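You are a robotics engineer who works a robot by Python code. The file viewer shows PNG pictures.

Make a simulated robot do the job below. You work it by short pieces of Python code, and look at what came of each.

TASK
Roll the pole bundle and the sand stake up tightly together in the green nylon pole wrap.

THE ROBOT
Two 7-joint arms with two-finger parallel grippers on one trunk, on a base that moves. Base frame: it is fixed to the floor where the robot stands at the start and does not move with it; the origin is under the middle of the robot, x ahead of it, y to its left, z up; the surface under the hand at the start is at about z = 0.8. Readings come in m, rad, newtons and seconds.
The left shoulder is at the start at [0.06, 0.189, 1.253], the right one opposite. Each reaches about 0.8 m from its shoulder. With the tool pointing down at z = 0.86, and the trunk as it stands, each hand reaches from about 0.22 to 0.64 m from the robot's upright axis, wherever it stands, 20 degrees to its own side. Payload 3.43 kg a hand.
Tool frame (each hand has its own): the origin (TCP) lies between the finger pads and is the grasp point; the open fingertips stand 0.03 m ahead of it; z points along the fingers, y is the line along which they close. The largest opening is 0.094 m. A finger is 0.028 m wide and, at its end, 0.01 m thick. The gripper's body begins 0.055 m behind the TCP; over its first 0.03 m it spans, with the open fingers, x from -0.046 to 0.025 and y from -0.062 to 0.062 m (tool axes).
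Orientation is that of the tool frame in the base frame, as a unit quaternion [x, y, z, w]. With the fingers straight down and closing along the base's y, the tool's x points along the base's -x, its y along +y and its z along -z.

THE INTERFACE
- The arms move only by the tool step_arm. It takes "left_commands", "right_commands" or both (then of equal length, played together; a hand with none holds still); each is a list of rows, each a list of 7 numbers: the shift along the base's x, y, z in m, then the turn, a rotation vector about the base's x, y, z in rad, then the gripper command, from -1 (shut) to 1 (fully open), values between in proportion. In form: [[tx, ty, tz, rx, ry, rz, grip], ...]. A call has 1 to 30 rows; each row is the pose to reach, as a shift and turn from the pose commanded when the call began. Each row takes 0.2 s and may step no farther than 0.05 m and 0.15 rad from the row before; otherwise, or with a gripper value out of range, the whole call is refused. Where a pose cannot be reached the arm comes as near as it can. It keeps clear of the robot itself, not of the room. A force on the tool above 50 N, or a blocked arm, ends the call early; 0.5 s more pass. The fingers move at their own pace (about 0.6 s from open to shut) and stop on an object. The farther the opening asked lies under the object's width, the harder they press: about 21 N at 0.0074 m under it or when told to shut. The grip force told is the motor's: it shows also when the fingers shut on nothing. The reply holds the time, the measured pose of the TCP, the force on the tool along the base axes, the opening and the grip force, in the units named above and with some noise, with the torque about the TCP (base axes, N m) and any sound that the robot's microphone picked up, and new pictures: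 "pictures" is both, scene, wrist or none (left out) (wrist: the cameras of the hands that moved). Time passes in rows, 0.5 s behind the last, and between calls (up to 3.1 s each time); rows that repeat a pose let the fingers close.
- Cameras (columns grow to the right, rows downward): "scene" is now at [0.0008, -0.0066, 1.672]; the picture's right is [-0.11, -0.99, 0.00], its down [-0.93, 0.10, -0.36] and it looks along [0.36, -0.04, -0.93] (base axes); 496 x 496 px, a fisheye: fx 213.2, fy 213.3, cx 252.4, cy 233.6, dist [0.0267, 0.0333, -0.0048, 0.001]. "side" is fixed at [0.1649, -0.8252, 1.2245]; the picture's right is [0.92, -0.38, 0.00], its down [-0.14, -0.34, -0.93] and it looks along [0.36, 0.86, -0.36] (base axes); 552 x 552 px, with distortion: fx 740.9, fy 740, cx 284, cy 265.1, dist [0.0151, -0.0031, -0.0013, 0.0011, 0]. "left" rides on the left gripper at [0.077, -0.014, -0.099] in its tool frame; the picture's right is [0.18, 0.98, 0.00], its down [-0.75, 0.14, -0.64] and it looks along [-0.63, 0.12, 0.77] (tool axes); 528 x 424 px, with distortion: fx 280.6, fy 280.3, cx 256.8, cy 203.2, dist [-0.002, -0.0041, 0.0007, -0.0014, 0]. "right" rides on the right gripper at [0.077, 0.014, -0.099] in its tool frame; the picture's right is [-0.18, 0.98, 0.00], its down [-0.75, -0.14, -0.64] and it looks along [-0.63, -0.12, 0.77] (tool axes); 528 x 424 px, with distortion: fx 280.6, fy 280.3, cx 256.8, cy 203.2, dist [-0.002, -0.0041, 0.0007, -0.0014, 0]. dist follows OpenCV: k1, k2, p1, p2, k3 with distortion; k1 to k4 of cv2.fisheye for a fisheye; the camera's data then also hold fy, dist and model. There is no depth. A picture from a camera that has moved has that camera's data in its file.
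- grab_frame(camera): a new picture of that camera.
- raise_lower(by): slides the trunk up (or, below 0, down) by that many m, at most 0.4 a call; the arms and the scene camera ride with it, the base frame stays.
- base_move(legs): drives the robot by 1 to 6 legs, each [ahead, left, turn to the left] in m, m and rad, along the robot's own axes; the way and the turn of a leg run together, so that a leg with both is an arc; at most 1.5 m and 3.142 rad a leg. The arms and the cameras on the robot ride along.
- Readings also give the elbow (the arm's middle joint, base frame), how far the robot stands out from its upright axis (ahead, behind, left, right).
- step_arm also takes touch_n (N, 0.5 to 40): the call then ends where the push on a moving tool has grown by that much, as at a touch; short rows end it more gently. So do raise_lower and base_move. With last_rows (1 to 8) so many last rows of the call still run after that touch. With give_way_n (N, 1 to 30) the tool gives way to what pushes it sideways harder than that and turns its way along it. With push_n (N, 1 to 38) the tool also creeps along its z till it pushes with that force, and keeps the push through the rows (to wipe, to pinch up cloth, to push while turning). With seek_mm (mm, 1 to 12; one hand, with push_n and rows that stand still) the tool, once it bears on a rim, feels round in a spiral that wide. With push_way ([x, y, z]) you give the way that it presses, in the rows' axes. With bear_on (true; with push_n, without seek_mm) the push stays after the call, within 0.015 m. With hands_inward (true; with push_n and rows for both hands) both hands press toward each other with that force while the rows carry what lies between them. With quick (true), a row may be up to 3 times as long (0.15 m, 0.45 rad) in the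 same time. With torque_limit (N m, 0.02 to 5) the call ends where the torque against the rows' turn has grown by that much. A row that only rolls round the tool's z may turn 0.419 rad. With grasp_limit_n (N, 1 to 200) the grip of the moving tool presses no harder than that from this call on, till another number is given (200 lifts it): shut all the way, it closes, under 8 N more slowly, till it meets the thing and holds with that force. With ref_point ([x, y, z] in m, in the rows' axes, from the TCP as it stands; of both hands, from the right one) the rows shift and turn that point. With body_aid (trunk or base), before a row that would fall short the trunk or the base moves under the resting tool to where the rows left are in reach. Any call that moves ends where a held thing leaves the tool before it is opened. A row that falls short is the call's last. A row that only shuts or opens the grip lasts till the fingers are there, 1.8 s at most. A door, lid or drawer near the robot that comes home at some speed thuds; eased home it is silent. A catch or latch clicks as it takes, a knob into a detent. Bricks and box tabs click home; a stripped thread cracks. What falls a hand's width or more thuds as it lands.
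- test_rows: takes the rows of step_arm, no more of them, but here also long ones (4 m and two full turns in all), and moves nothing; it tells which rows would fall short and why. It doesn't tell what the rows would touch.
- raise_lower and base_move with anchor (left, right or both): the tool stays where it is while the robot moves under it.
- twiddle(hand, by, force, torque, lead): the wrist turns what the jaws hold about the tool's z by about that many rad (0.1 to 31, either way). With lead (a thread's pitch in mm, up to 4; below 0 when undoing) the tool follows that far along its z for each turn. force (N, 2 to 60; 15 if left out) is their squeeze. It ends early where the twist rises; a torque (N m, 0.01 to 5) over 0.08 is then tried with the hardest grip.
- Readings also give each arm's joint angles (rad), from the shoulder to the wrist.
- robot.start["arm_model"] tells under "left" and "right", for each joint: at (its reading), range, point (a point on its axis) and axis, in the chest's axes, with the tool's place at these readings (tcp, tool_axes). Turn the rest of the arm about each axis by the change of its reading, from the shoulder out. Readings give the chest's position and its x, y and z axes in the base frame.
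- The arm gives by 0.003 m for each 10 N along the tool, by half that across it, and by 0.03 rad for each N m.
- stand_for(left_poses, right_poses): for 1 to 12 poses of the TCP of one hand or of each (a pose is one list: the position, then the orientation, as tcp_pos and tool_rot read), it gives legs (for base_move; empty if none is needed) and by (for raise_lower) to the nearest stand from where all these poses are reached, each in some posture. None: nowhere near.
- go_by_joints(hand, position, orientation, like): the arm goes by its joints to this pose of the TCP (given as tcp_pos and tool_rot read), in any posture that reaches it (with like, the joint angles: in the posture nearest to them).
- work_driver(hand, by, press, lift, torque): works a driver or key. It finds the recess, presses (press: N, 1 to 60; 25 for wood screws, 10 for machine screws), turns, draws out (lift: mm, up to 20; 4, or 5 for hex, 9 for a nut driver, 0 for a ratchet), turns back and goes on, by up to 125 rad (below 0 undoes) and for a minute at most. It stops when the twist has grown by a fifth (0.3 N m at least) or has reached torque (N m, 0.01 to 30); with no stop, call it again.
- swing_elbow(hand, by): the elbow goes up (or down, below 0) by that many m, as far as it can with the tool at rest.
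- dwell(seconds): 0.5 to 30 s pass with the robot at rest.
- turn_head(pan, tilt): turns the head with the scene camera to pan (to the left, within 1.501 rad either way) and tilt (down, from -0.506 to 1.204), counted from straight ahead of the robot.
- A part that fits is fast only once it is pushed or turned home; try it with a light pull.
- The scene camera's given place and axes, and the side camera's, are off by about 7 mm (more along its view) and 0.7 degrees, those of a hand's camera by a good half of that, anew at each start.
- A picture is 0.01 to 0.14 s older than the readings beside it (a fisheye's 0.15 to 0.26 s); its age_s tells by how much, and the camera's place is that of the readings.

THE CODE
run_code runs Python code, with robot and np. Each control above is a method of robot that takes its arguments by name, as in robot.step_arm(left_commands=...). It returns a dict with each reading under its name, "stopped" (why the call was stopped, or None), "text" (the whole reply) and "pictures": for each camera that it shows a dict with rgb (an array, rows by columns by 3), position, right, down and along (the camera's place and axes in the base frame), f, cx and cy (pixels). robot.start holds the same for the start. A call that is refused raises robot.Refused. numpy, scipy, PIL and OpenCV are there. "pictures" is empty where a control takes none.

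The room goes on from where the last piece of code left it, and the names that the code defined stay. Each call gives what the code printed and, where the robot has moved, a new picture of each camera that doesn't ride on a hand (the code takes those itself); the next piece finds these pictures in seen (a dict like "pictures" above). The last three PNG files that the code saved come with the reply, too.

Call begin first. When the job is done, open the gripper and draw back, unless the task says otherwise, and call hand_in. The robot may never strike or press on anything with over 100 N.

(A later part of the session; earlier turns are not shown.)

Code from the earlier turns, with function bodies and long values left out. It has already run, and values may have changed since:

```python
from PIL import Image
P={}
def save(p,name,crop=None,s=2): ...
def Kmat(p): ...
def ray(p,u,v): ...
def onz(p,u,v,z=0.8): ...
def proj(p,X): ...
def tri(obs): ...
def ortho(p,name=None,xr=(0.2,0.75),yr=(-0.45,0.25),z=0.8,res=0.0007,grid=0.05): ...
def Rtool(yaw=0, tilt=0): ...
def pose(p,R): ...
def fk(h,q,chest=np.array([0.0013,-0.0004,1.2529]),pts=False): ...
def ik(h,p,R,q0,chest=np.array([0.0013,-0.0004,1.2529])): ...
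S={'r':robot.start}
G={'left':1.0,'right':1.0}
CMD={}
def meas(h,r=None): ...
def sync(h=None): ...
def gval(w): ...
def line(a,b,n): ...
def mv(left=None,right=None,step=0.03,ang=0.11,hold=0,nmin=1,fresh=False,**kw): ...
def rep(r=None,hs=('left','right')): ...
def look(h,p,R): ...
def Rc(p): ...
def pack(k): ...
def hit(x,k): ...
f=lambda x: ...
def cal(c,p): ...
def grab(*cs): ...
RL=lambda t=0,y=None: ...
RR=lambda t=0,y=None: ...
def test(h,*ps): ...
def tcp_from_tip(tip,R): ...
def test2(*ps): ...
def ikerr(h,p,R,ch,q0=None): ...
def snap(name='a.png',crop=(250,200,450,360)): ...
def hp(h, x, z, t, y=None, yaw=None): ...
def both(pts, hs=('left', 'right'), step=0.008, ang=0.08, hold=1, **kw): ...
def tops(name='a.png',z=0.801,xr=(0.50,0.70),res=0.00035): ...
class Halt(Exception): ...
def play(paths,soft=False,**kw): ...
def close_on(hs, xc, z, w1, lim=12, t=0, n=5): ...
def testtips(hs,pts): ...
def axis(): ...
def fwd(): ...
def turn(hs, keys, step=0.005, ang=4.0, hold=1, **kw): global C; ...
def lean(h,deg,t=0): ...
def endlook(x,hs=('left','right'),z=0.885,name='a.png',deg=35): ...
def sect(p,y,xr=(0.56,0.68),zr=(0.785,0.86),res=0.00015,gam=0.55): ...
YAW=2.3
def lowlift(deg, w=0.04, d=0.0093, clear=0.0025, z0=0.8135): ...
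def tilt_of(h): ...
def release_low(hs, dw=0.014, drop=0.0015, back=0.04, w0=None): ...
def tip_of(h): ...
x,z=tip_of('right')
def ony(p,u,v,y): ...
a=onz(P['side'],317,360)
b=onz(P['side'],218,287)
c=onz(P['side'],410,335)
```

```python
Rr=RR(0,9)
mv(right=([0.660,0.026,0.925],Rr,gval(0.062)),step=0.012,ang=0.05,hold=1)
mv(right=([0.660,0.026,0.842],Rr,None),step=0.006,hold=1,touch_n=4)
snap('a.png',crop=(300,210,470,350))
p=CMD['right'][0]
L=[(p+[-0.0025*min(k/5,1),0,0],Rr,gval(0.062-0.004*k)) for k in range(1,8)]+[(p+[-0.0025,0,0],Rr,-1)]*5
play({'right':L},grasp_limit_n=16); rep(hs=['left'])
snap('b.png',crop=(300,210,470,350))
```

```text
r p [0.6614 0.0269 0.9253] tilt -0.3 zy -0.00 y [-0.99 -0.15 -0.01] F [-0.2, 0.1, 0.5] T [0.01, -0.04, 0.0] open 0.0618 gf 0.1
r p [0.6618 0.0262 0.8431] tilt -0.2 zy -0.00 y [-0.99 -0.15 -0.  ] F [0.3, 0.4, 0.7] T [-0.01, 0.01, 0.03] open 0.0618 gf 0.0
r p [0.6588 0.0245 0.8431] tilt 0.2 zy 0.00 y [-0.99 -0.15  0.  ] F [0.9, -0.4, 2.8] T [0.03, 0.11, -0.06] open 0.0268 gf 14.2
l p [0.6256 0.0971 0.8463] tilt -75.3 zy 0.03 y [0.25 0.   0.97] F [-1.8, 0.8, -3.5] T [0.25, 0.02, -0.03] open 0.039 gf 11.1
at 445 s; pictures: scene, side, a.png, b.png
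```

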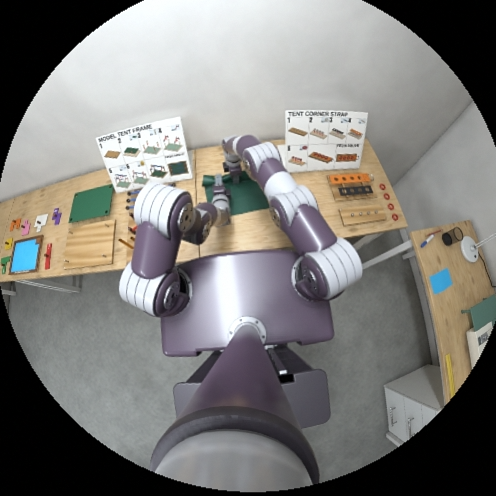

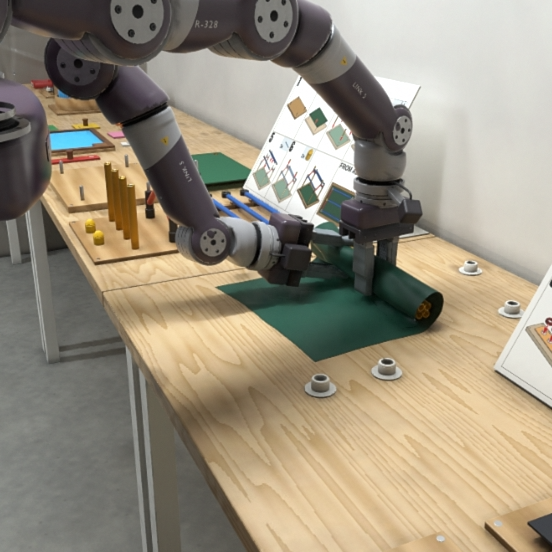

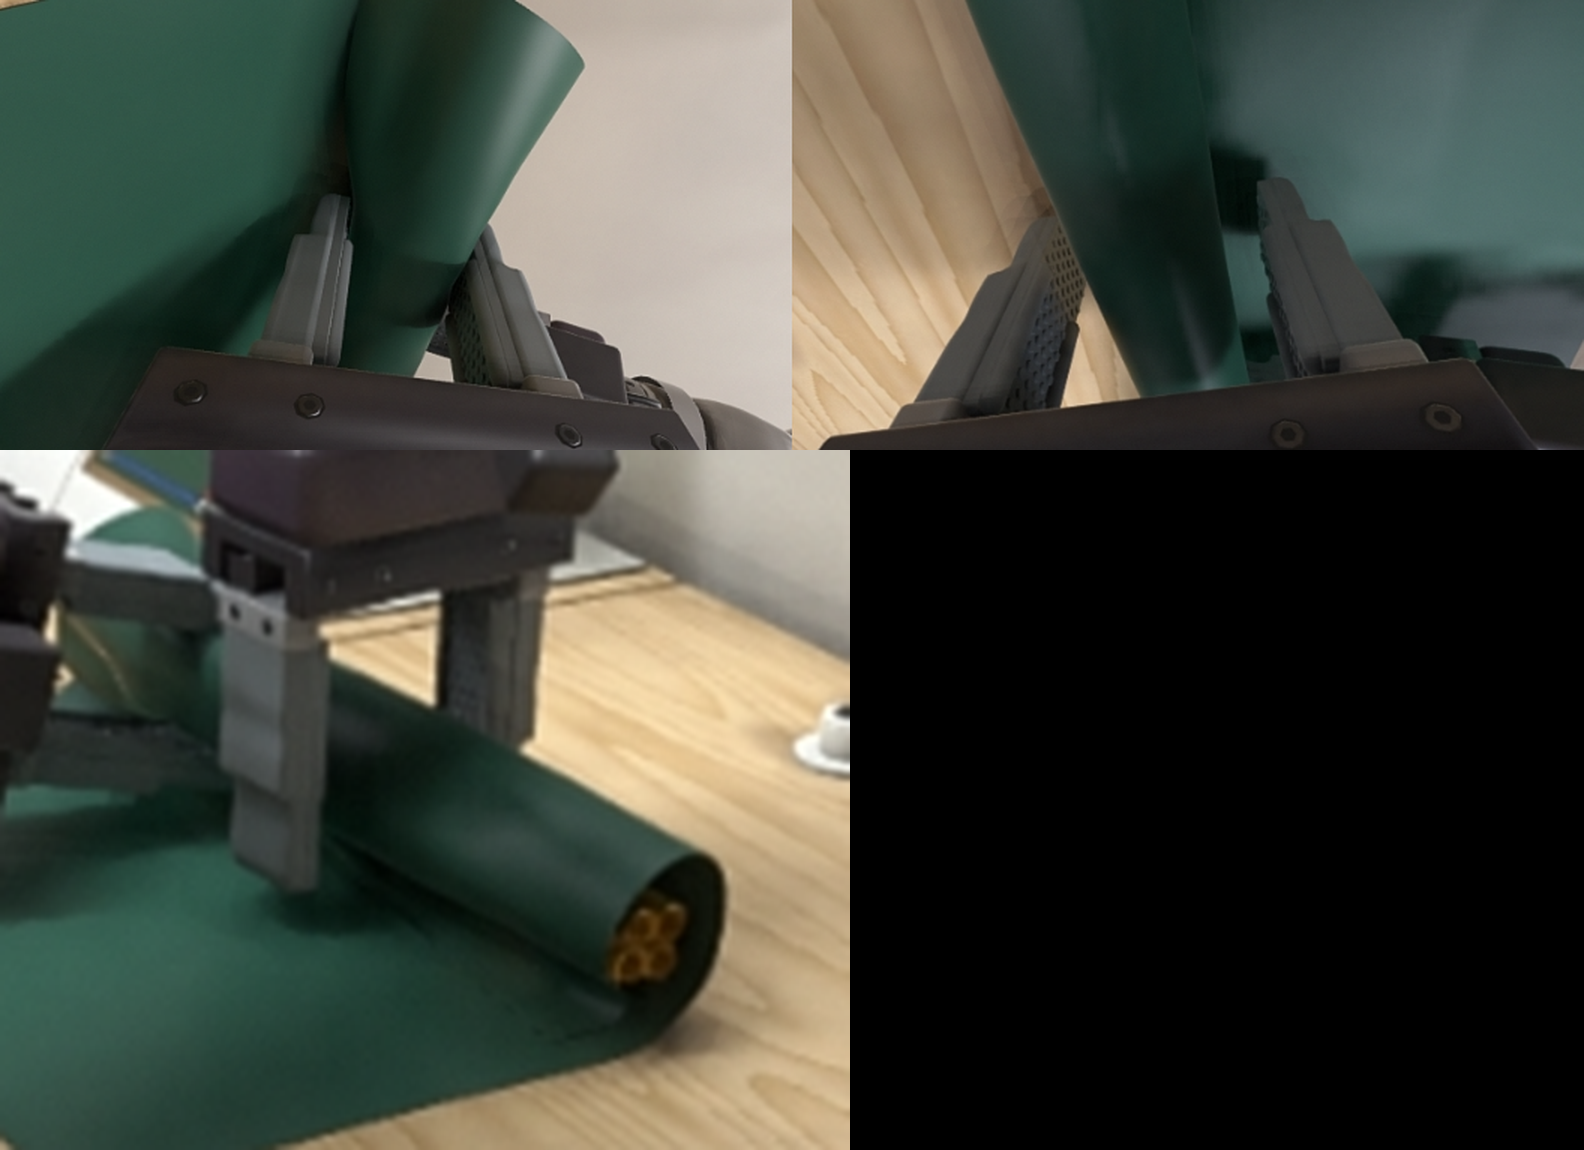

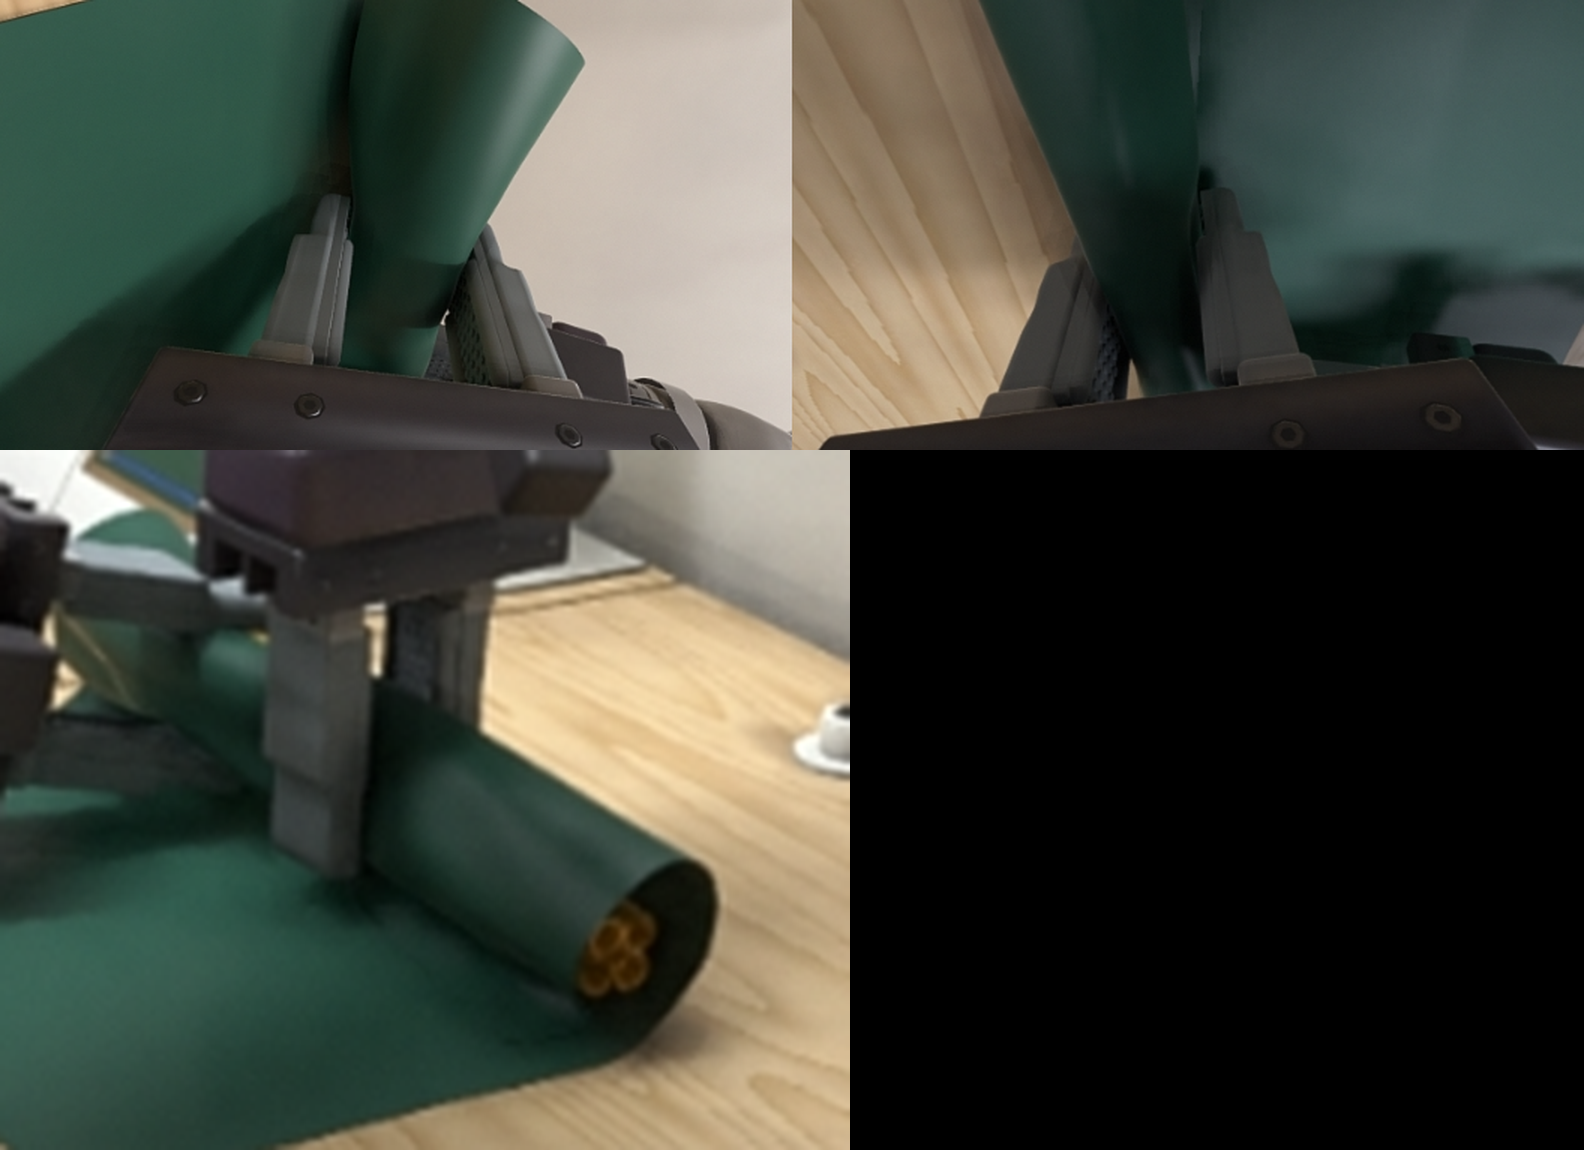

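```python
mv(right=(CMD['right'][0]+[0,0,0.0015],None,None),hold=1)
mv(left=(None,None,gval(0.054)),hold=3)
x,z=tip_of('left');print(x,z,tilt_of('left'))
snap('a.png',crop=(300,210,470,350))
both([(x-0.002,z+0.0005,-73,None),(x-0.012,z+0.001,-69,None),(x-0.024,z+0.004,-64,None),(x-0.042,z+0.012,-58,None)],hs=('left',),step=0.005,ang=0.03)
p,R=CMD['left'];mv(left=(p+[-0.005,0.03,0.04],None,None),step=0.012)
rep(hs=['right'])
snap('b.png',crop=(300,210,470,350))
```

```text
r p [0.6586 0.0264 0.8449] tilt 0.1 zy 0.00 y [-0.99 -0.15  0.  ] F [1.8, 2.1, 1.3] T [0.03, 0.04, -0.12] open 0.0268 gf 13.8
l p [0.6258 0.0963 0.8467] tilt -75.3 zy 0.03 y [0.25 0.   0.97] F [0.0, -0.2, -0.9] T [0.0, 0.01, -0.01] open 0.0542 gf 0.1
0.6544286085963718 0.8390408383975142 -76.0
l p [0.585  0.0966 0.8678] tilt -58.5 zy 0.03 y [0.52 0.02 0.85] F [0.7, -0.3, -0.4] T [0.0, -0.01, 0.0] open 0.0542 gf 0.0
l p [0.5808 0.125  0.9058] tilt -58.5 zy 0.03 y [0.52 0.02 0.85] F [-0.4, 0.2, 0.4] T [-0.01, 0.0, 0.04] open 0.0542 gf 0.0
r p [0.6579 0.0265 0.8428] tilt 0.1 zy 0.00 y [-0.99 -0.16  0.  ] F [0.4, -0.1, -1.0] T [-0.01, 0.01, 0.01] open 0.0255 gf 16.4
at 456 s; pictures: scene, side, a.png, b.png
```

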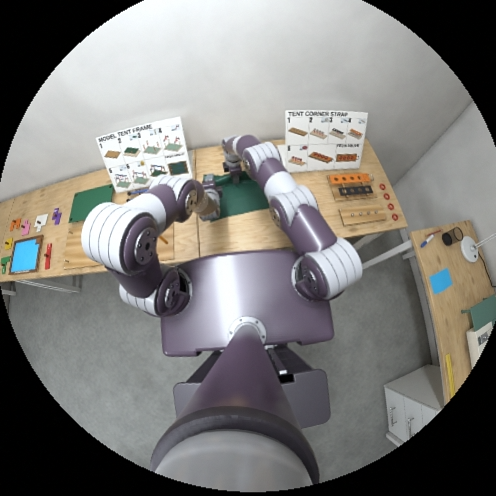

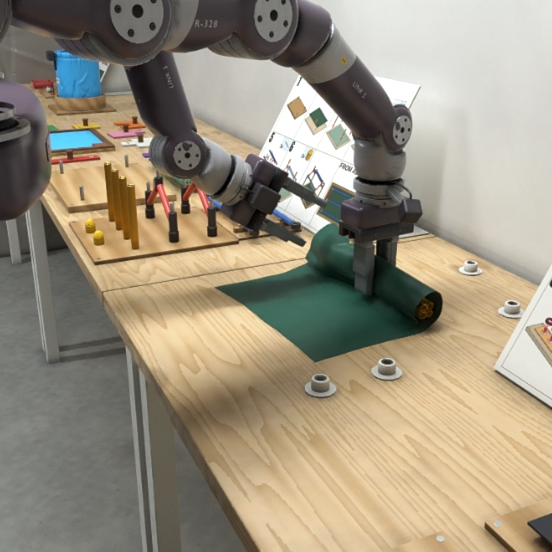

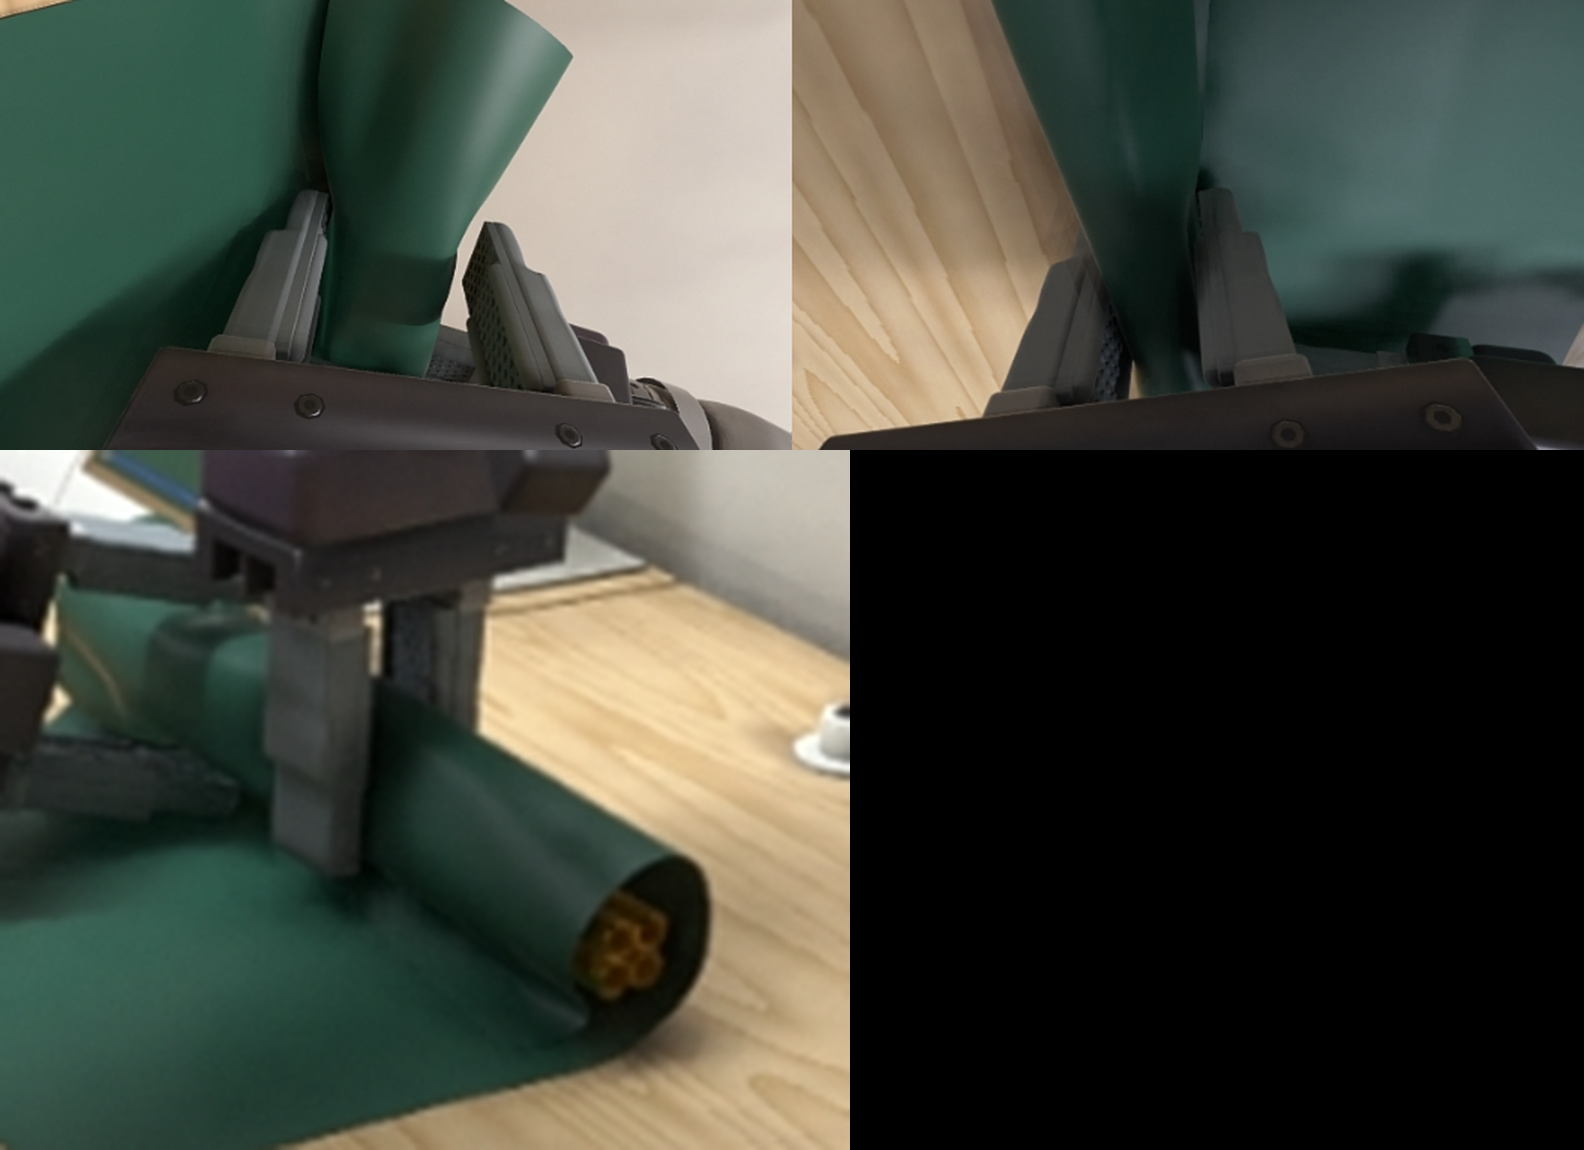

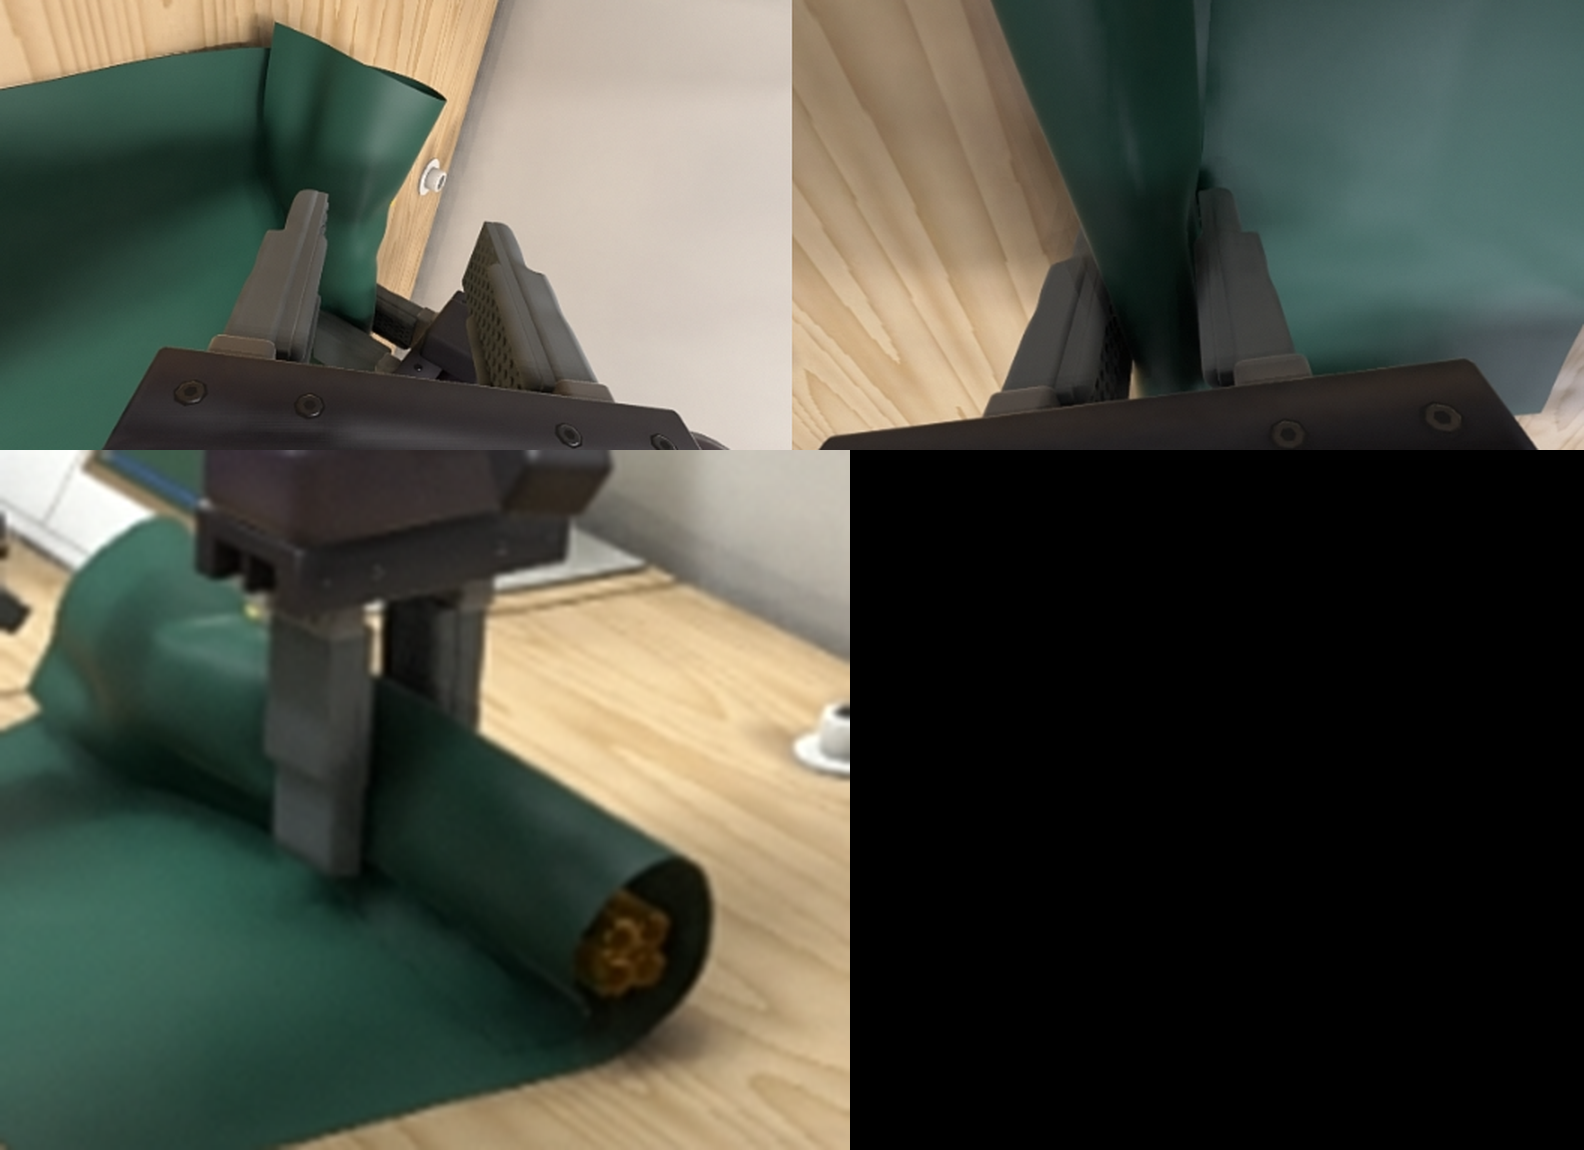

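```python
mv(left=([0.59,0.17,0.95],lean('left',10,-25),1),ang=0.04,step=0.015,verbose=False)
endlook(0.61,hs=('left',),name='b.png',z=0.895)
Image.fromarray(np.hstack([sect(P['left'],0.135,xr=(0.58,0.70),zr=(0.79,0.89)),sect(P['left'],0.168,xr=(0.58,0.70),zr=(0.79,0.89))])).save('a.png')
```

```text
!! ended early/off 0.0212
l p [0.5876 0.1526 0.9382] tilt -35.6 zy -0.07 y [0.81 0.1  0.57] F [-0.1, -0.3, -0.6] T [0.01, 0.02, 0.02] open 0.0841 gf 0.1
  t 459.4 ['left hand out of reach, approached as far as the arm can: row 12 (row 12: joint 3, 5 at its end (1 is at the shoulder); short by 0.006 m and 0.035 rad)']
Traceback (most recent call last):
  File "code61", line 2, in <module>
    mv(left=([0.59,0.17,0.95],lean('left',10,-25),1),ang=0.04,step=0.015,verbose=False)
    ~~^^^^^^^^^^^^^^^^^^^^^^^^^^^^^^^^^^^^^^^^^^^^^^^^^^^^^^^^^^^^^^^^^^^^^^^^^^^^^^^^^
  File "code5", line 48, in mv
    return play({h:line(A[h],B[h],n)+[B[h]]*hold for h in T},**kw)
  File "code29", line 6, in play
    if not S['ok'] and not soft and not ('touch_n' in kw and r.get('stopped')): raise Halt('ended early')
                                                                                ^^^^^^^^^^^^^^^^^^^^^^^^^
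Halt: ended early
at 459 s; pictures: scene, side
```

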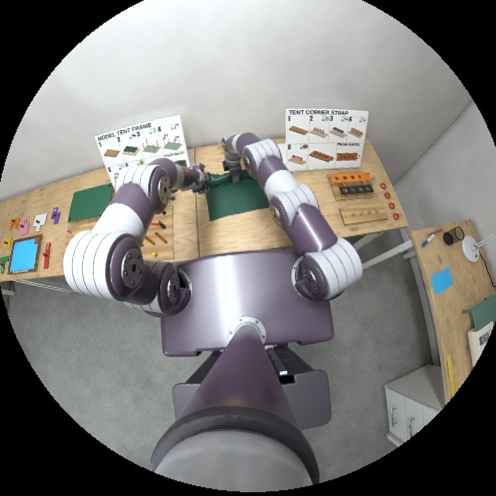

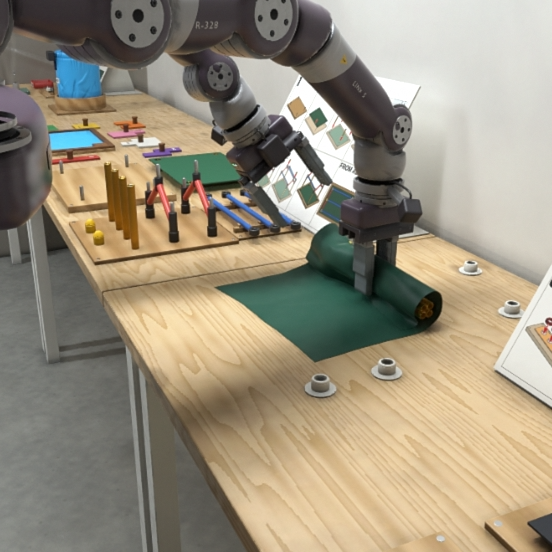

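```python
G['left']=1.0
YAW=2.3
mv(left=([0.585,0.14,0.945],lean('left',-5,-38),1),ang=0.03,step=0.01,verbose=False)
mv(left=([0.585,0.15,0.955],lean('left',-5,-10),1),ang=0.035,step=0.01,verbose=False)
mv(left=([0.59,0.17,0.96],RL(0),1),ang=0.05,step=0.01,verbose=False)
print(S['r']['left_joint angles'])
endlook(0.61,hs=('left',),name='b.png',z=0.895)
Image.fromarray(np.hstack([sect(P['left'],0.135,xr=(0.58,0.70),zr=(0.79,0.89)),sect(P['left'],0.168,xr=(0.58,0.70),zr=(0.79,0.89))])).save('a.png')
```

```text
[-0.11, 1.038, -0.215, 1.742, -0.003, 0.579, -1.417]
at 470 s; pictures: scene, side, b.png, a.png
```

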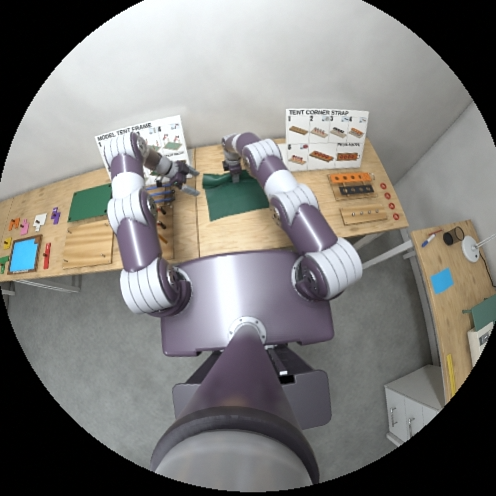

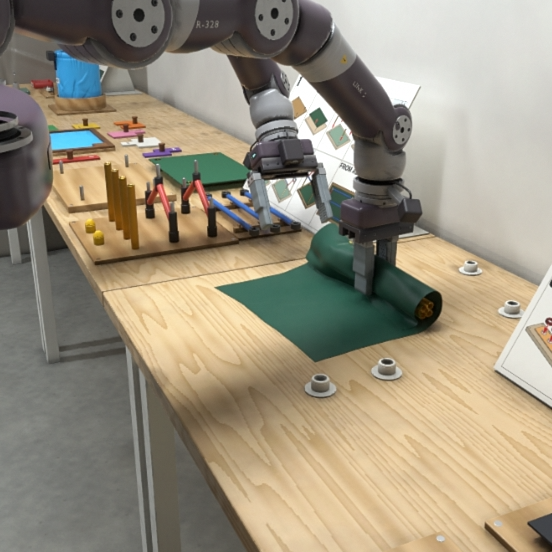

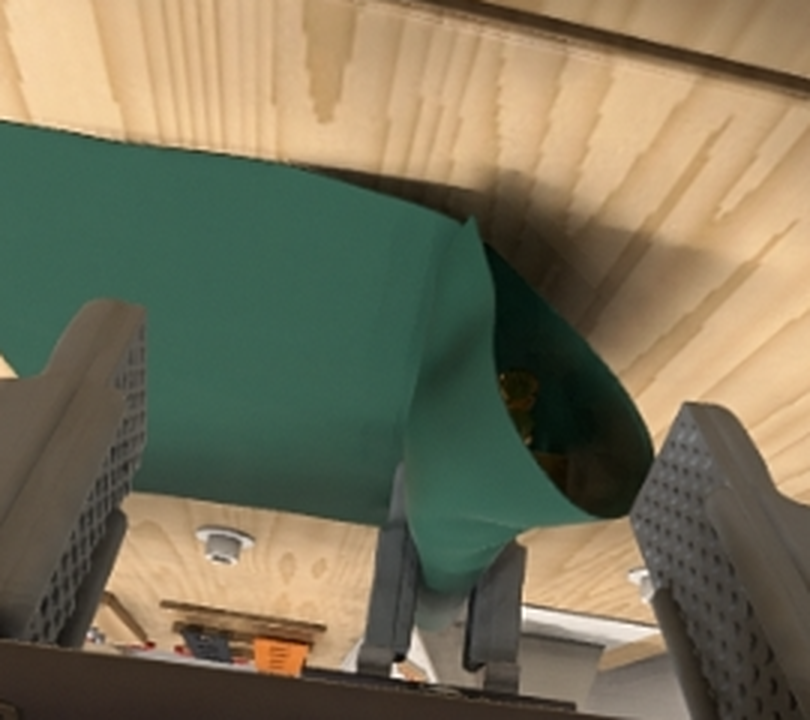

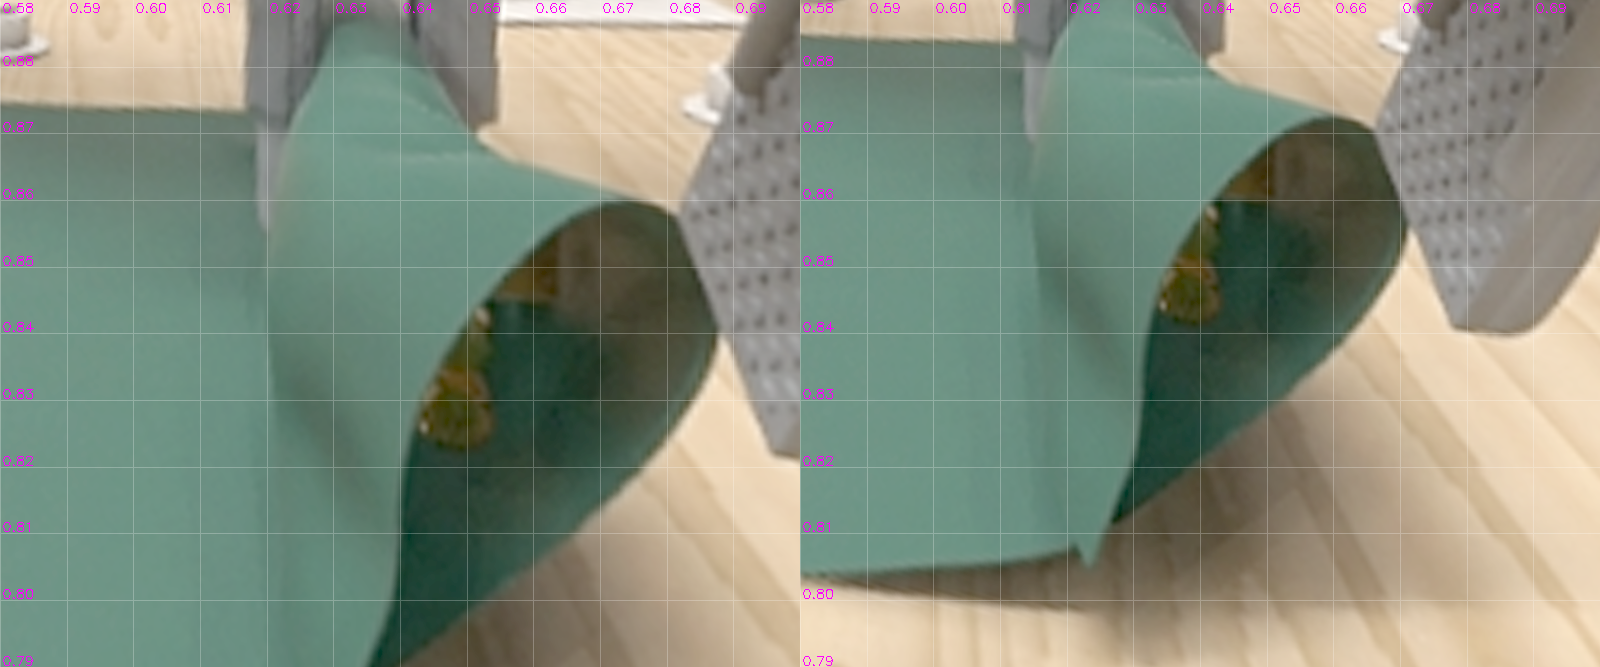

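```python
mv(left=([0.61,0.19,0.95],lean('left',35),1),step=0.015,verbose=False)
mv(left=([0.62,0.15,0.96],RL(0,9),gval(0.055)),ang=0.06,step=0.015,verbose=False)
for y in(0.112,0.122,0.13):
    test('left',([0.68,y,0.93],RL(0,9)),([0.68,y,0.888],RL(0,9)),([0.658,y,0.85],RL(0,9)),([0.648,y,0.85],RL(0,9)))
rep()
```

```text
every row is in reach
every row is in reach
every row is in reach
l p [0.6216 0.1513 0.9593] tilt 0.2 zy 0.00 y [ 0.99  0.16 -0.  ] F [-1.0, 0.4, 0.1] T [0.02, 0.01, 0.01] open 0.0551 gf 0.1
r p [0.6604 0.0258 0.8424] tilt 0.2 zy -0.00 y [-0.99 -0.16  0.  ] F [-0.6, 0.4, -1.9] T [0.01, -0.01, 0.01] open 0.0255 gf 16.5
at 474 s; pictures: scene, side
```

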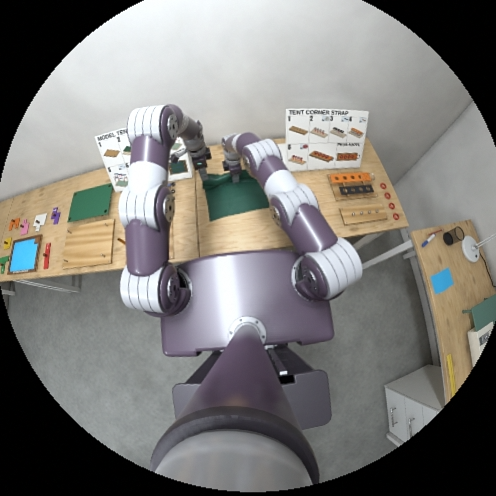

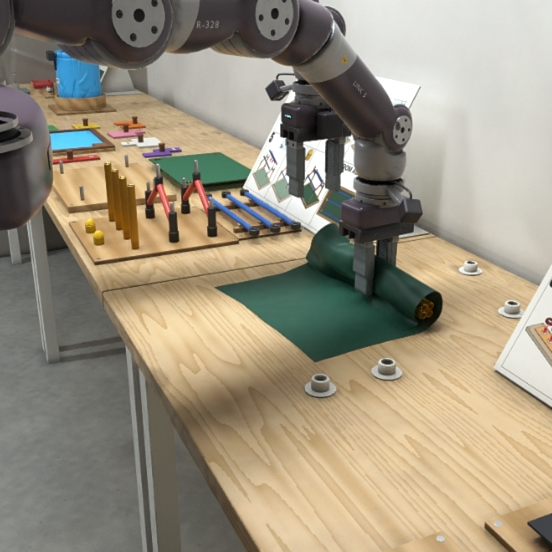

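```python
Rl=RL(0,9); yl=0.124
def lp(xp,z,w=0.055): return [xp+w/2,yl+0.0043,z+0.03]
mv(left=(lp(0.658,0.89),Rl,gval(0.055)),step=0.012,hold=1)
mv(left=(lp(0.657,0.862),Rl,None),step=0.003,hold=1,verbose=False)
snap('a.png',crop=(280,200,450,340))
for xp,z in[(0.640,0.8605),(0.634,0.854),(0.631,0.846),(0.631,0.824)]:
    mv(left=(lp(xp,z),Rl,None),step=0.002)
rep(hs=['right'])
snap('b.png',crop=(280,200,450,340))
```

```text
l p [0.6869 0.1294 0.9173] tilt 0.3 zy 0.00 y [ 0.99  0.15 -0.01] F [0.2, -0.1, -0.5] T [-0.04, -0.01, 0.01] open 0.0551 gf 0.0
l p [0.669  0.1286 0.8903] tilt 0.2 zy 0.00 y [ 0.99  0.15 -0.  ] F [-0.8, -1.0, 0.0] T [0.0, 0.03, 0.02] open 0.0551 gf 0.0
l p [0.6626 0.1295 0.8838] tilt 0.2 zy 0.00 y [ 0.99  0.15 -0.  ] F [-0.3, -1.4, 0.4] T [-0.04, 0.0, 0.01] open 0.0551 gf 0.1
l p [0.6585 0.1286 0.8758] tilt 0.2 zy 0.00 y [ 0.99  0.15 -0.  ] F [0.5, 0.3, 0.5] T [-0.02, 0.05, -0.02] open 0.0551 gf 0.1
l p [0.6595 0.1281 0.8547] tilt 0.2 zy 0.00 y [ 0.99  0.15 -0.  ] F [-0.2, -0.3, 0.7] T [0.02, 0.02, -0.01] open 0.0552 gf 0.6
r p [0.6605 0.0258 0.8424] tilt 0.1 zy -0.00 y [-0.99 -0.15  0.  ] F [0.8, -0.2, -1.5] T [0.01, 0.0, -0.04] open 0.0255 gf 16.1
at 486 s; pictures: scene, side, a.png, b.png
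```

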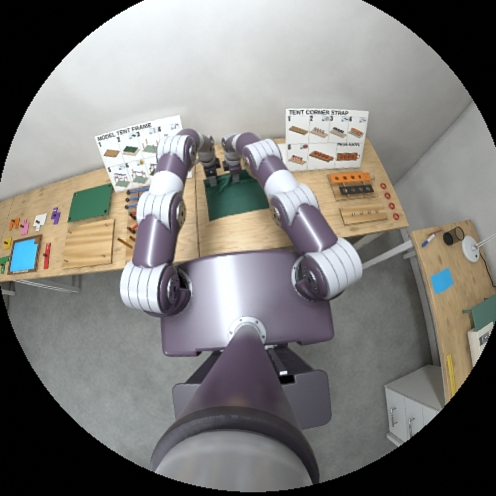

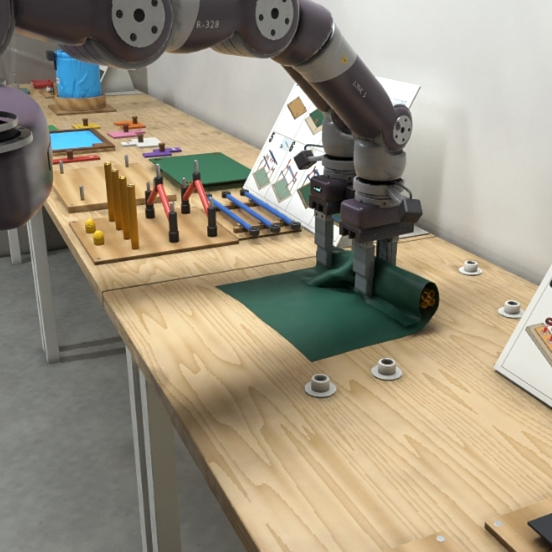

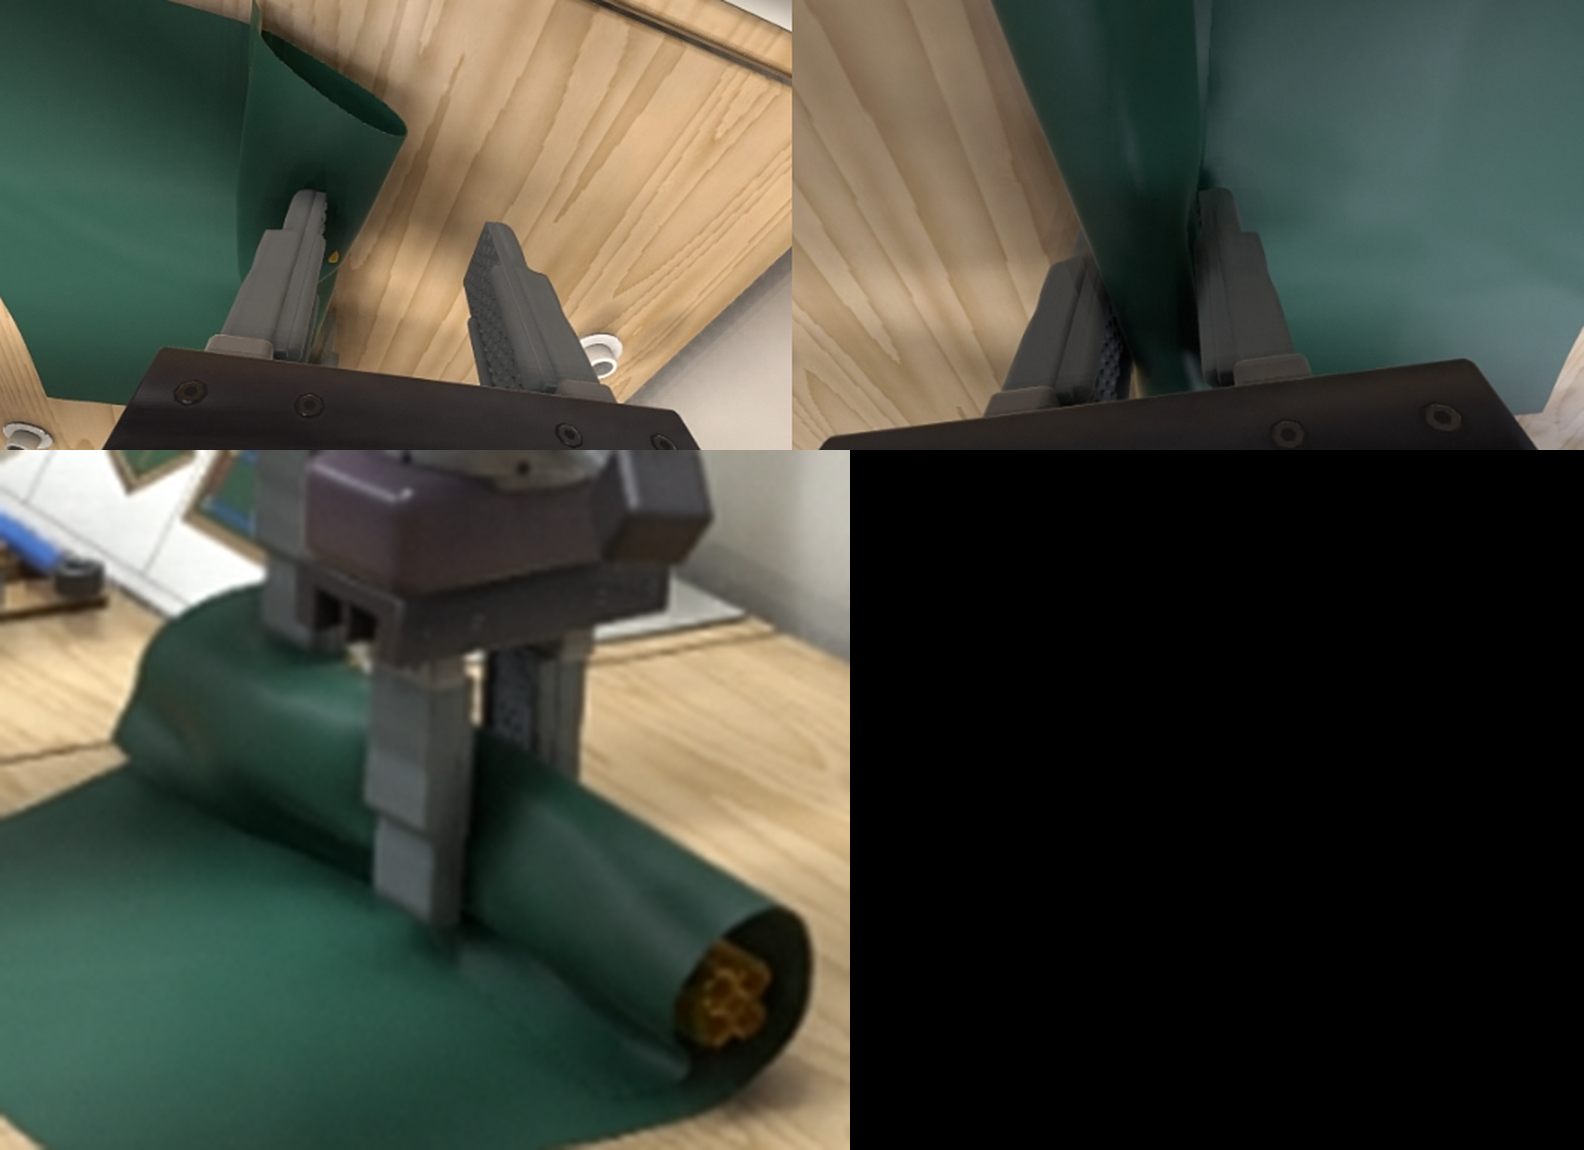

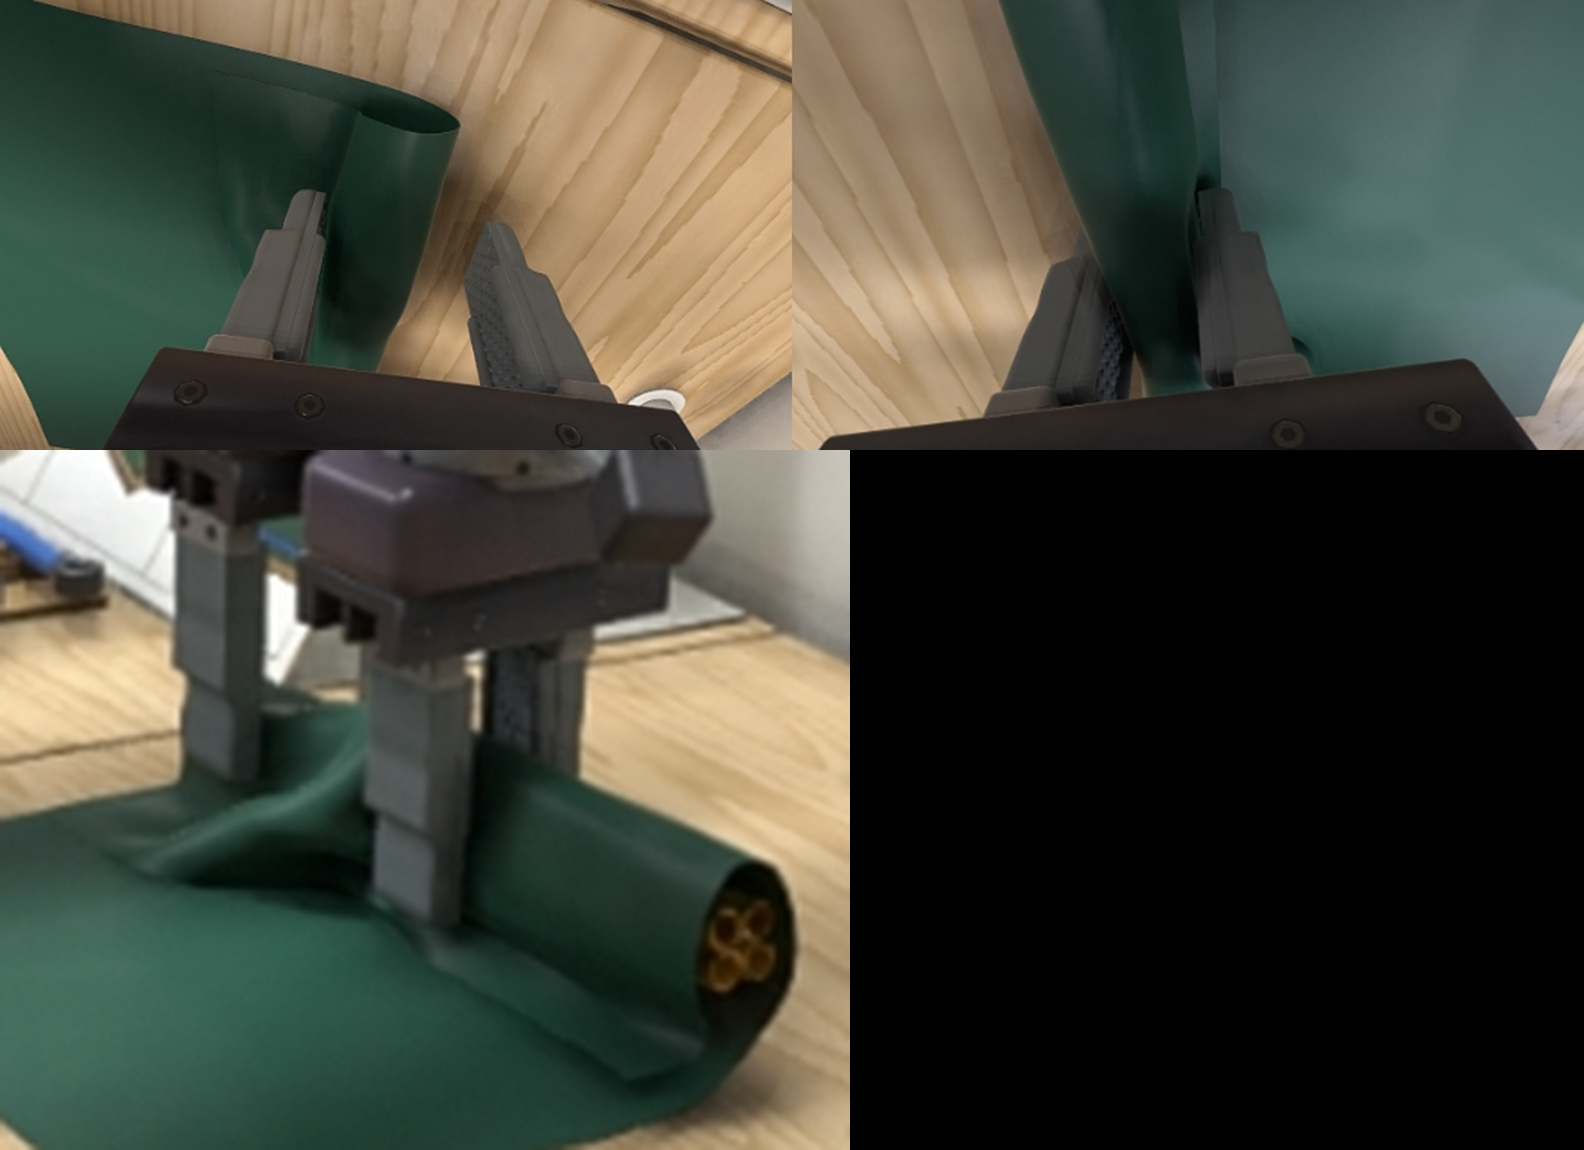

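```python
pr=CMD['right'][0].copy()
mv(right=([pr[0],pr[1],0.8335],None,None),step=0.002,hold=1)
mv(left=(lp(0.630,0.807),Rl,None),step=0.002,hold=1)
rep(hs=['right'])
snap('b.png',crop=(280,200,450,340))
```

```text
r p [0.6577 0.0253 0.8348] tilt 0.1 zy 0.00 y [-0.99 -0.15  0.  ] F [0.3, -0.2, -0.1] T [0.05, 0.03, -0.05] open 0.0255 gf 16.8
l p [0.6581 0.1266 0.8366] tilt 0.2 zy 0.00 y [ 0.99  0.15 -0.  ] F [-0.9, -1.0, 1.1] T [0.01, 0.05, 0.02] open 0.0554 gf 0.5
r p [0.6583 0.0265 0.8355] tilt -0.0 zy 0.00 y [-0.99 -0.15  0.  ] F [0.4, 0.0, 5.2] T [-0.01, -0.05, -0.03] open 0.0253 gf 16.3
at 490 s; pictures: scene, side, b.png
```

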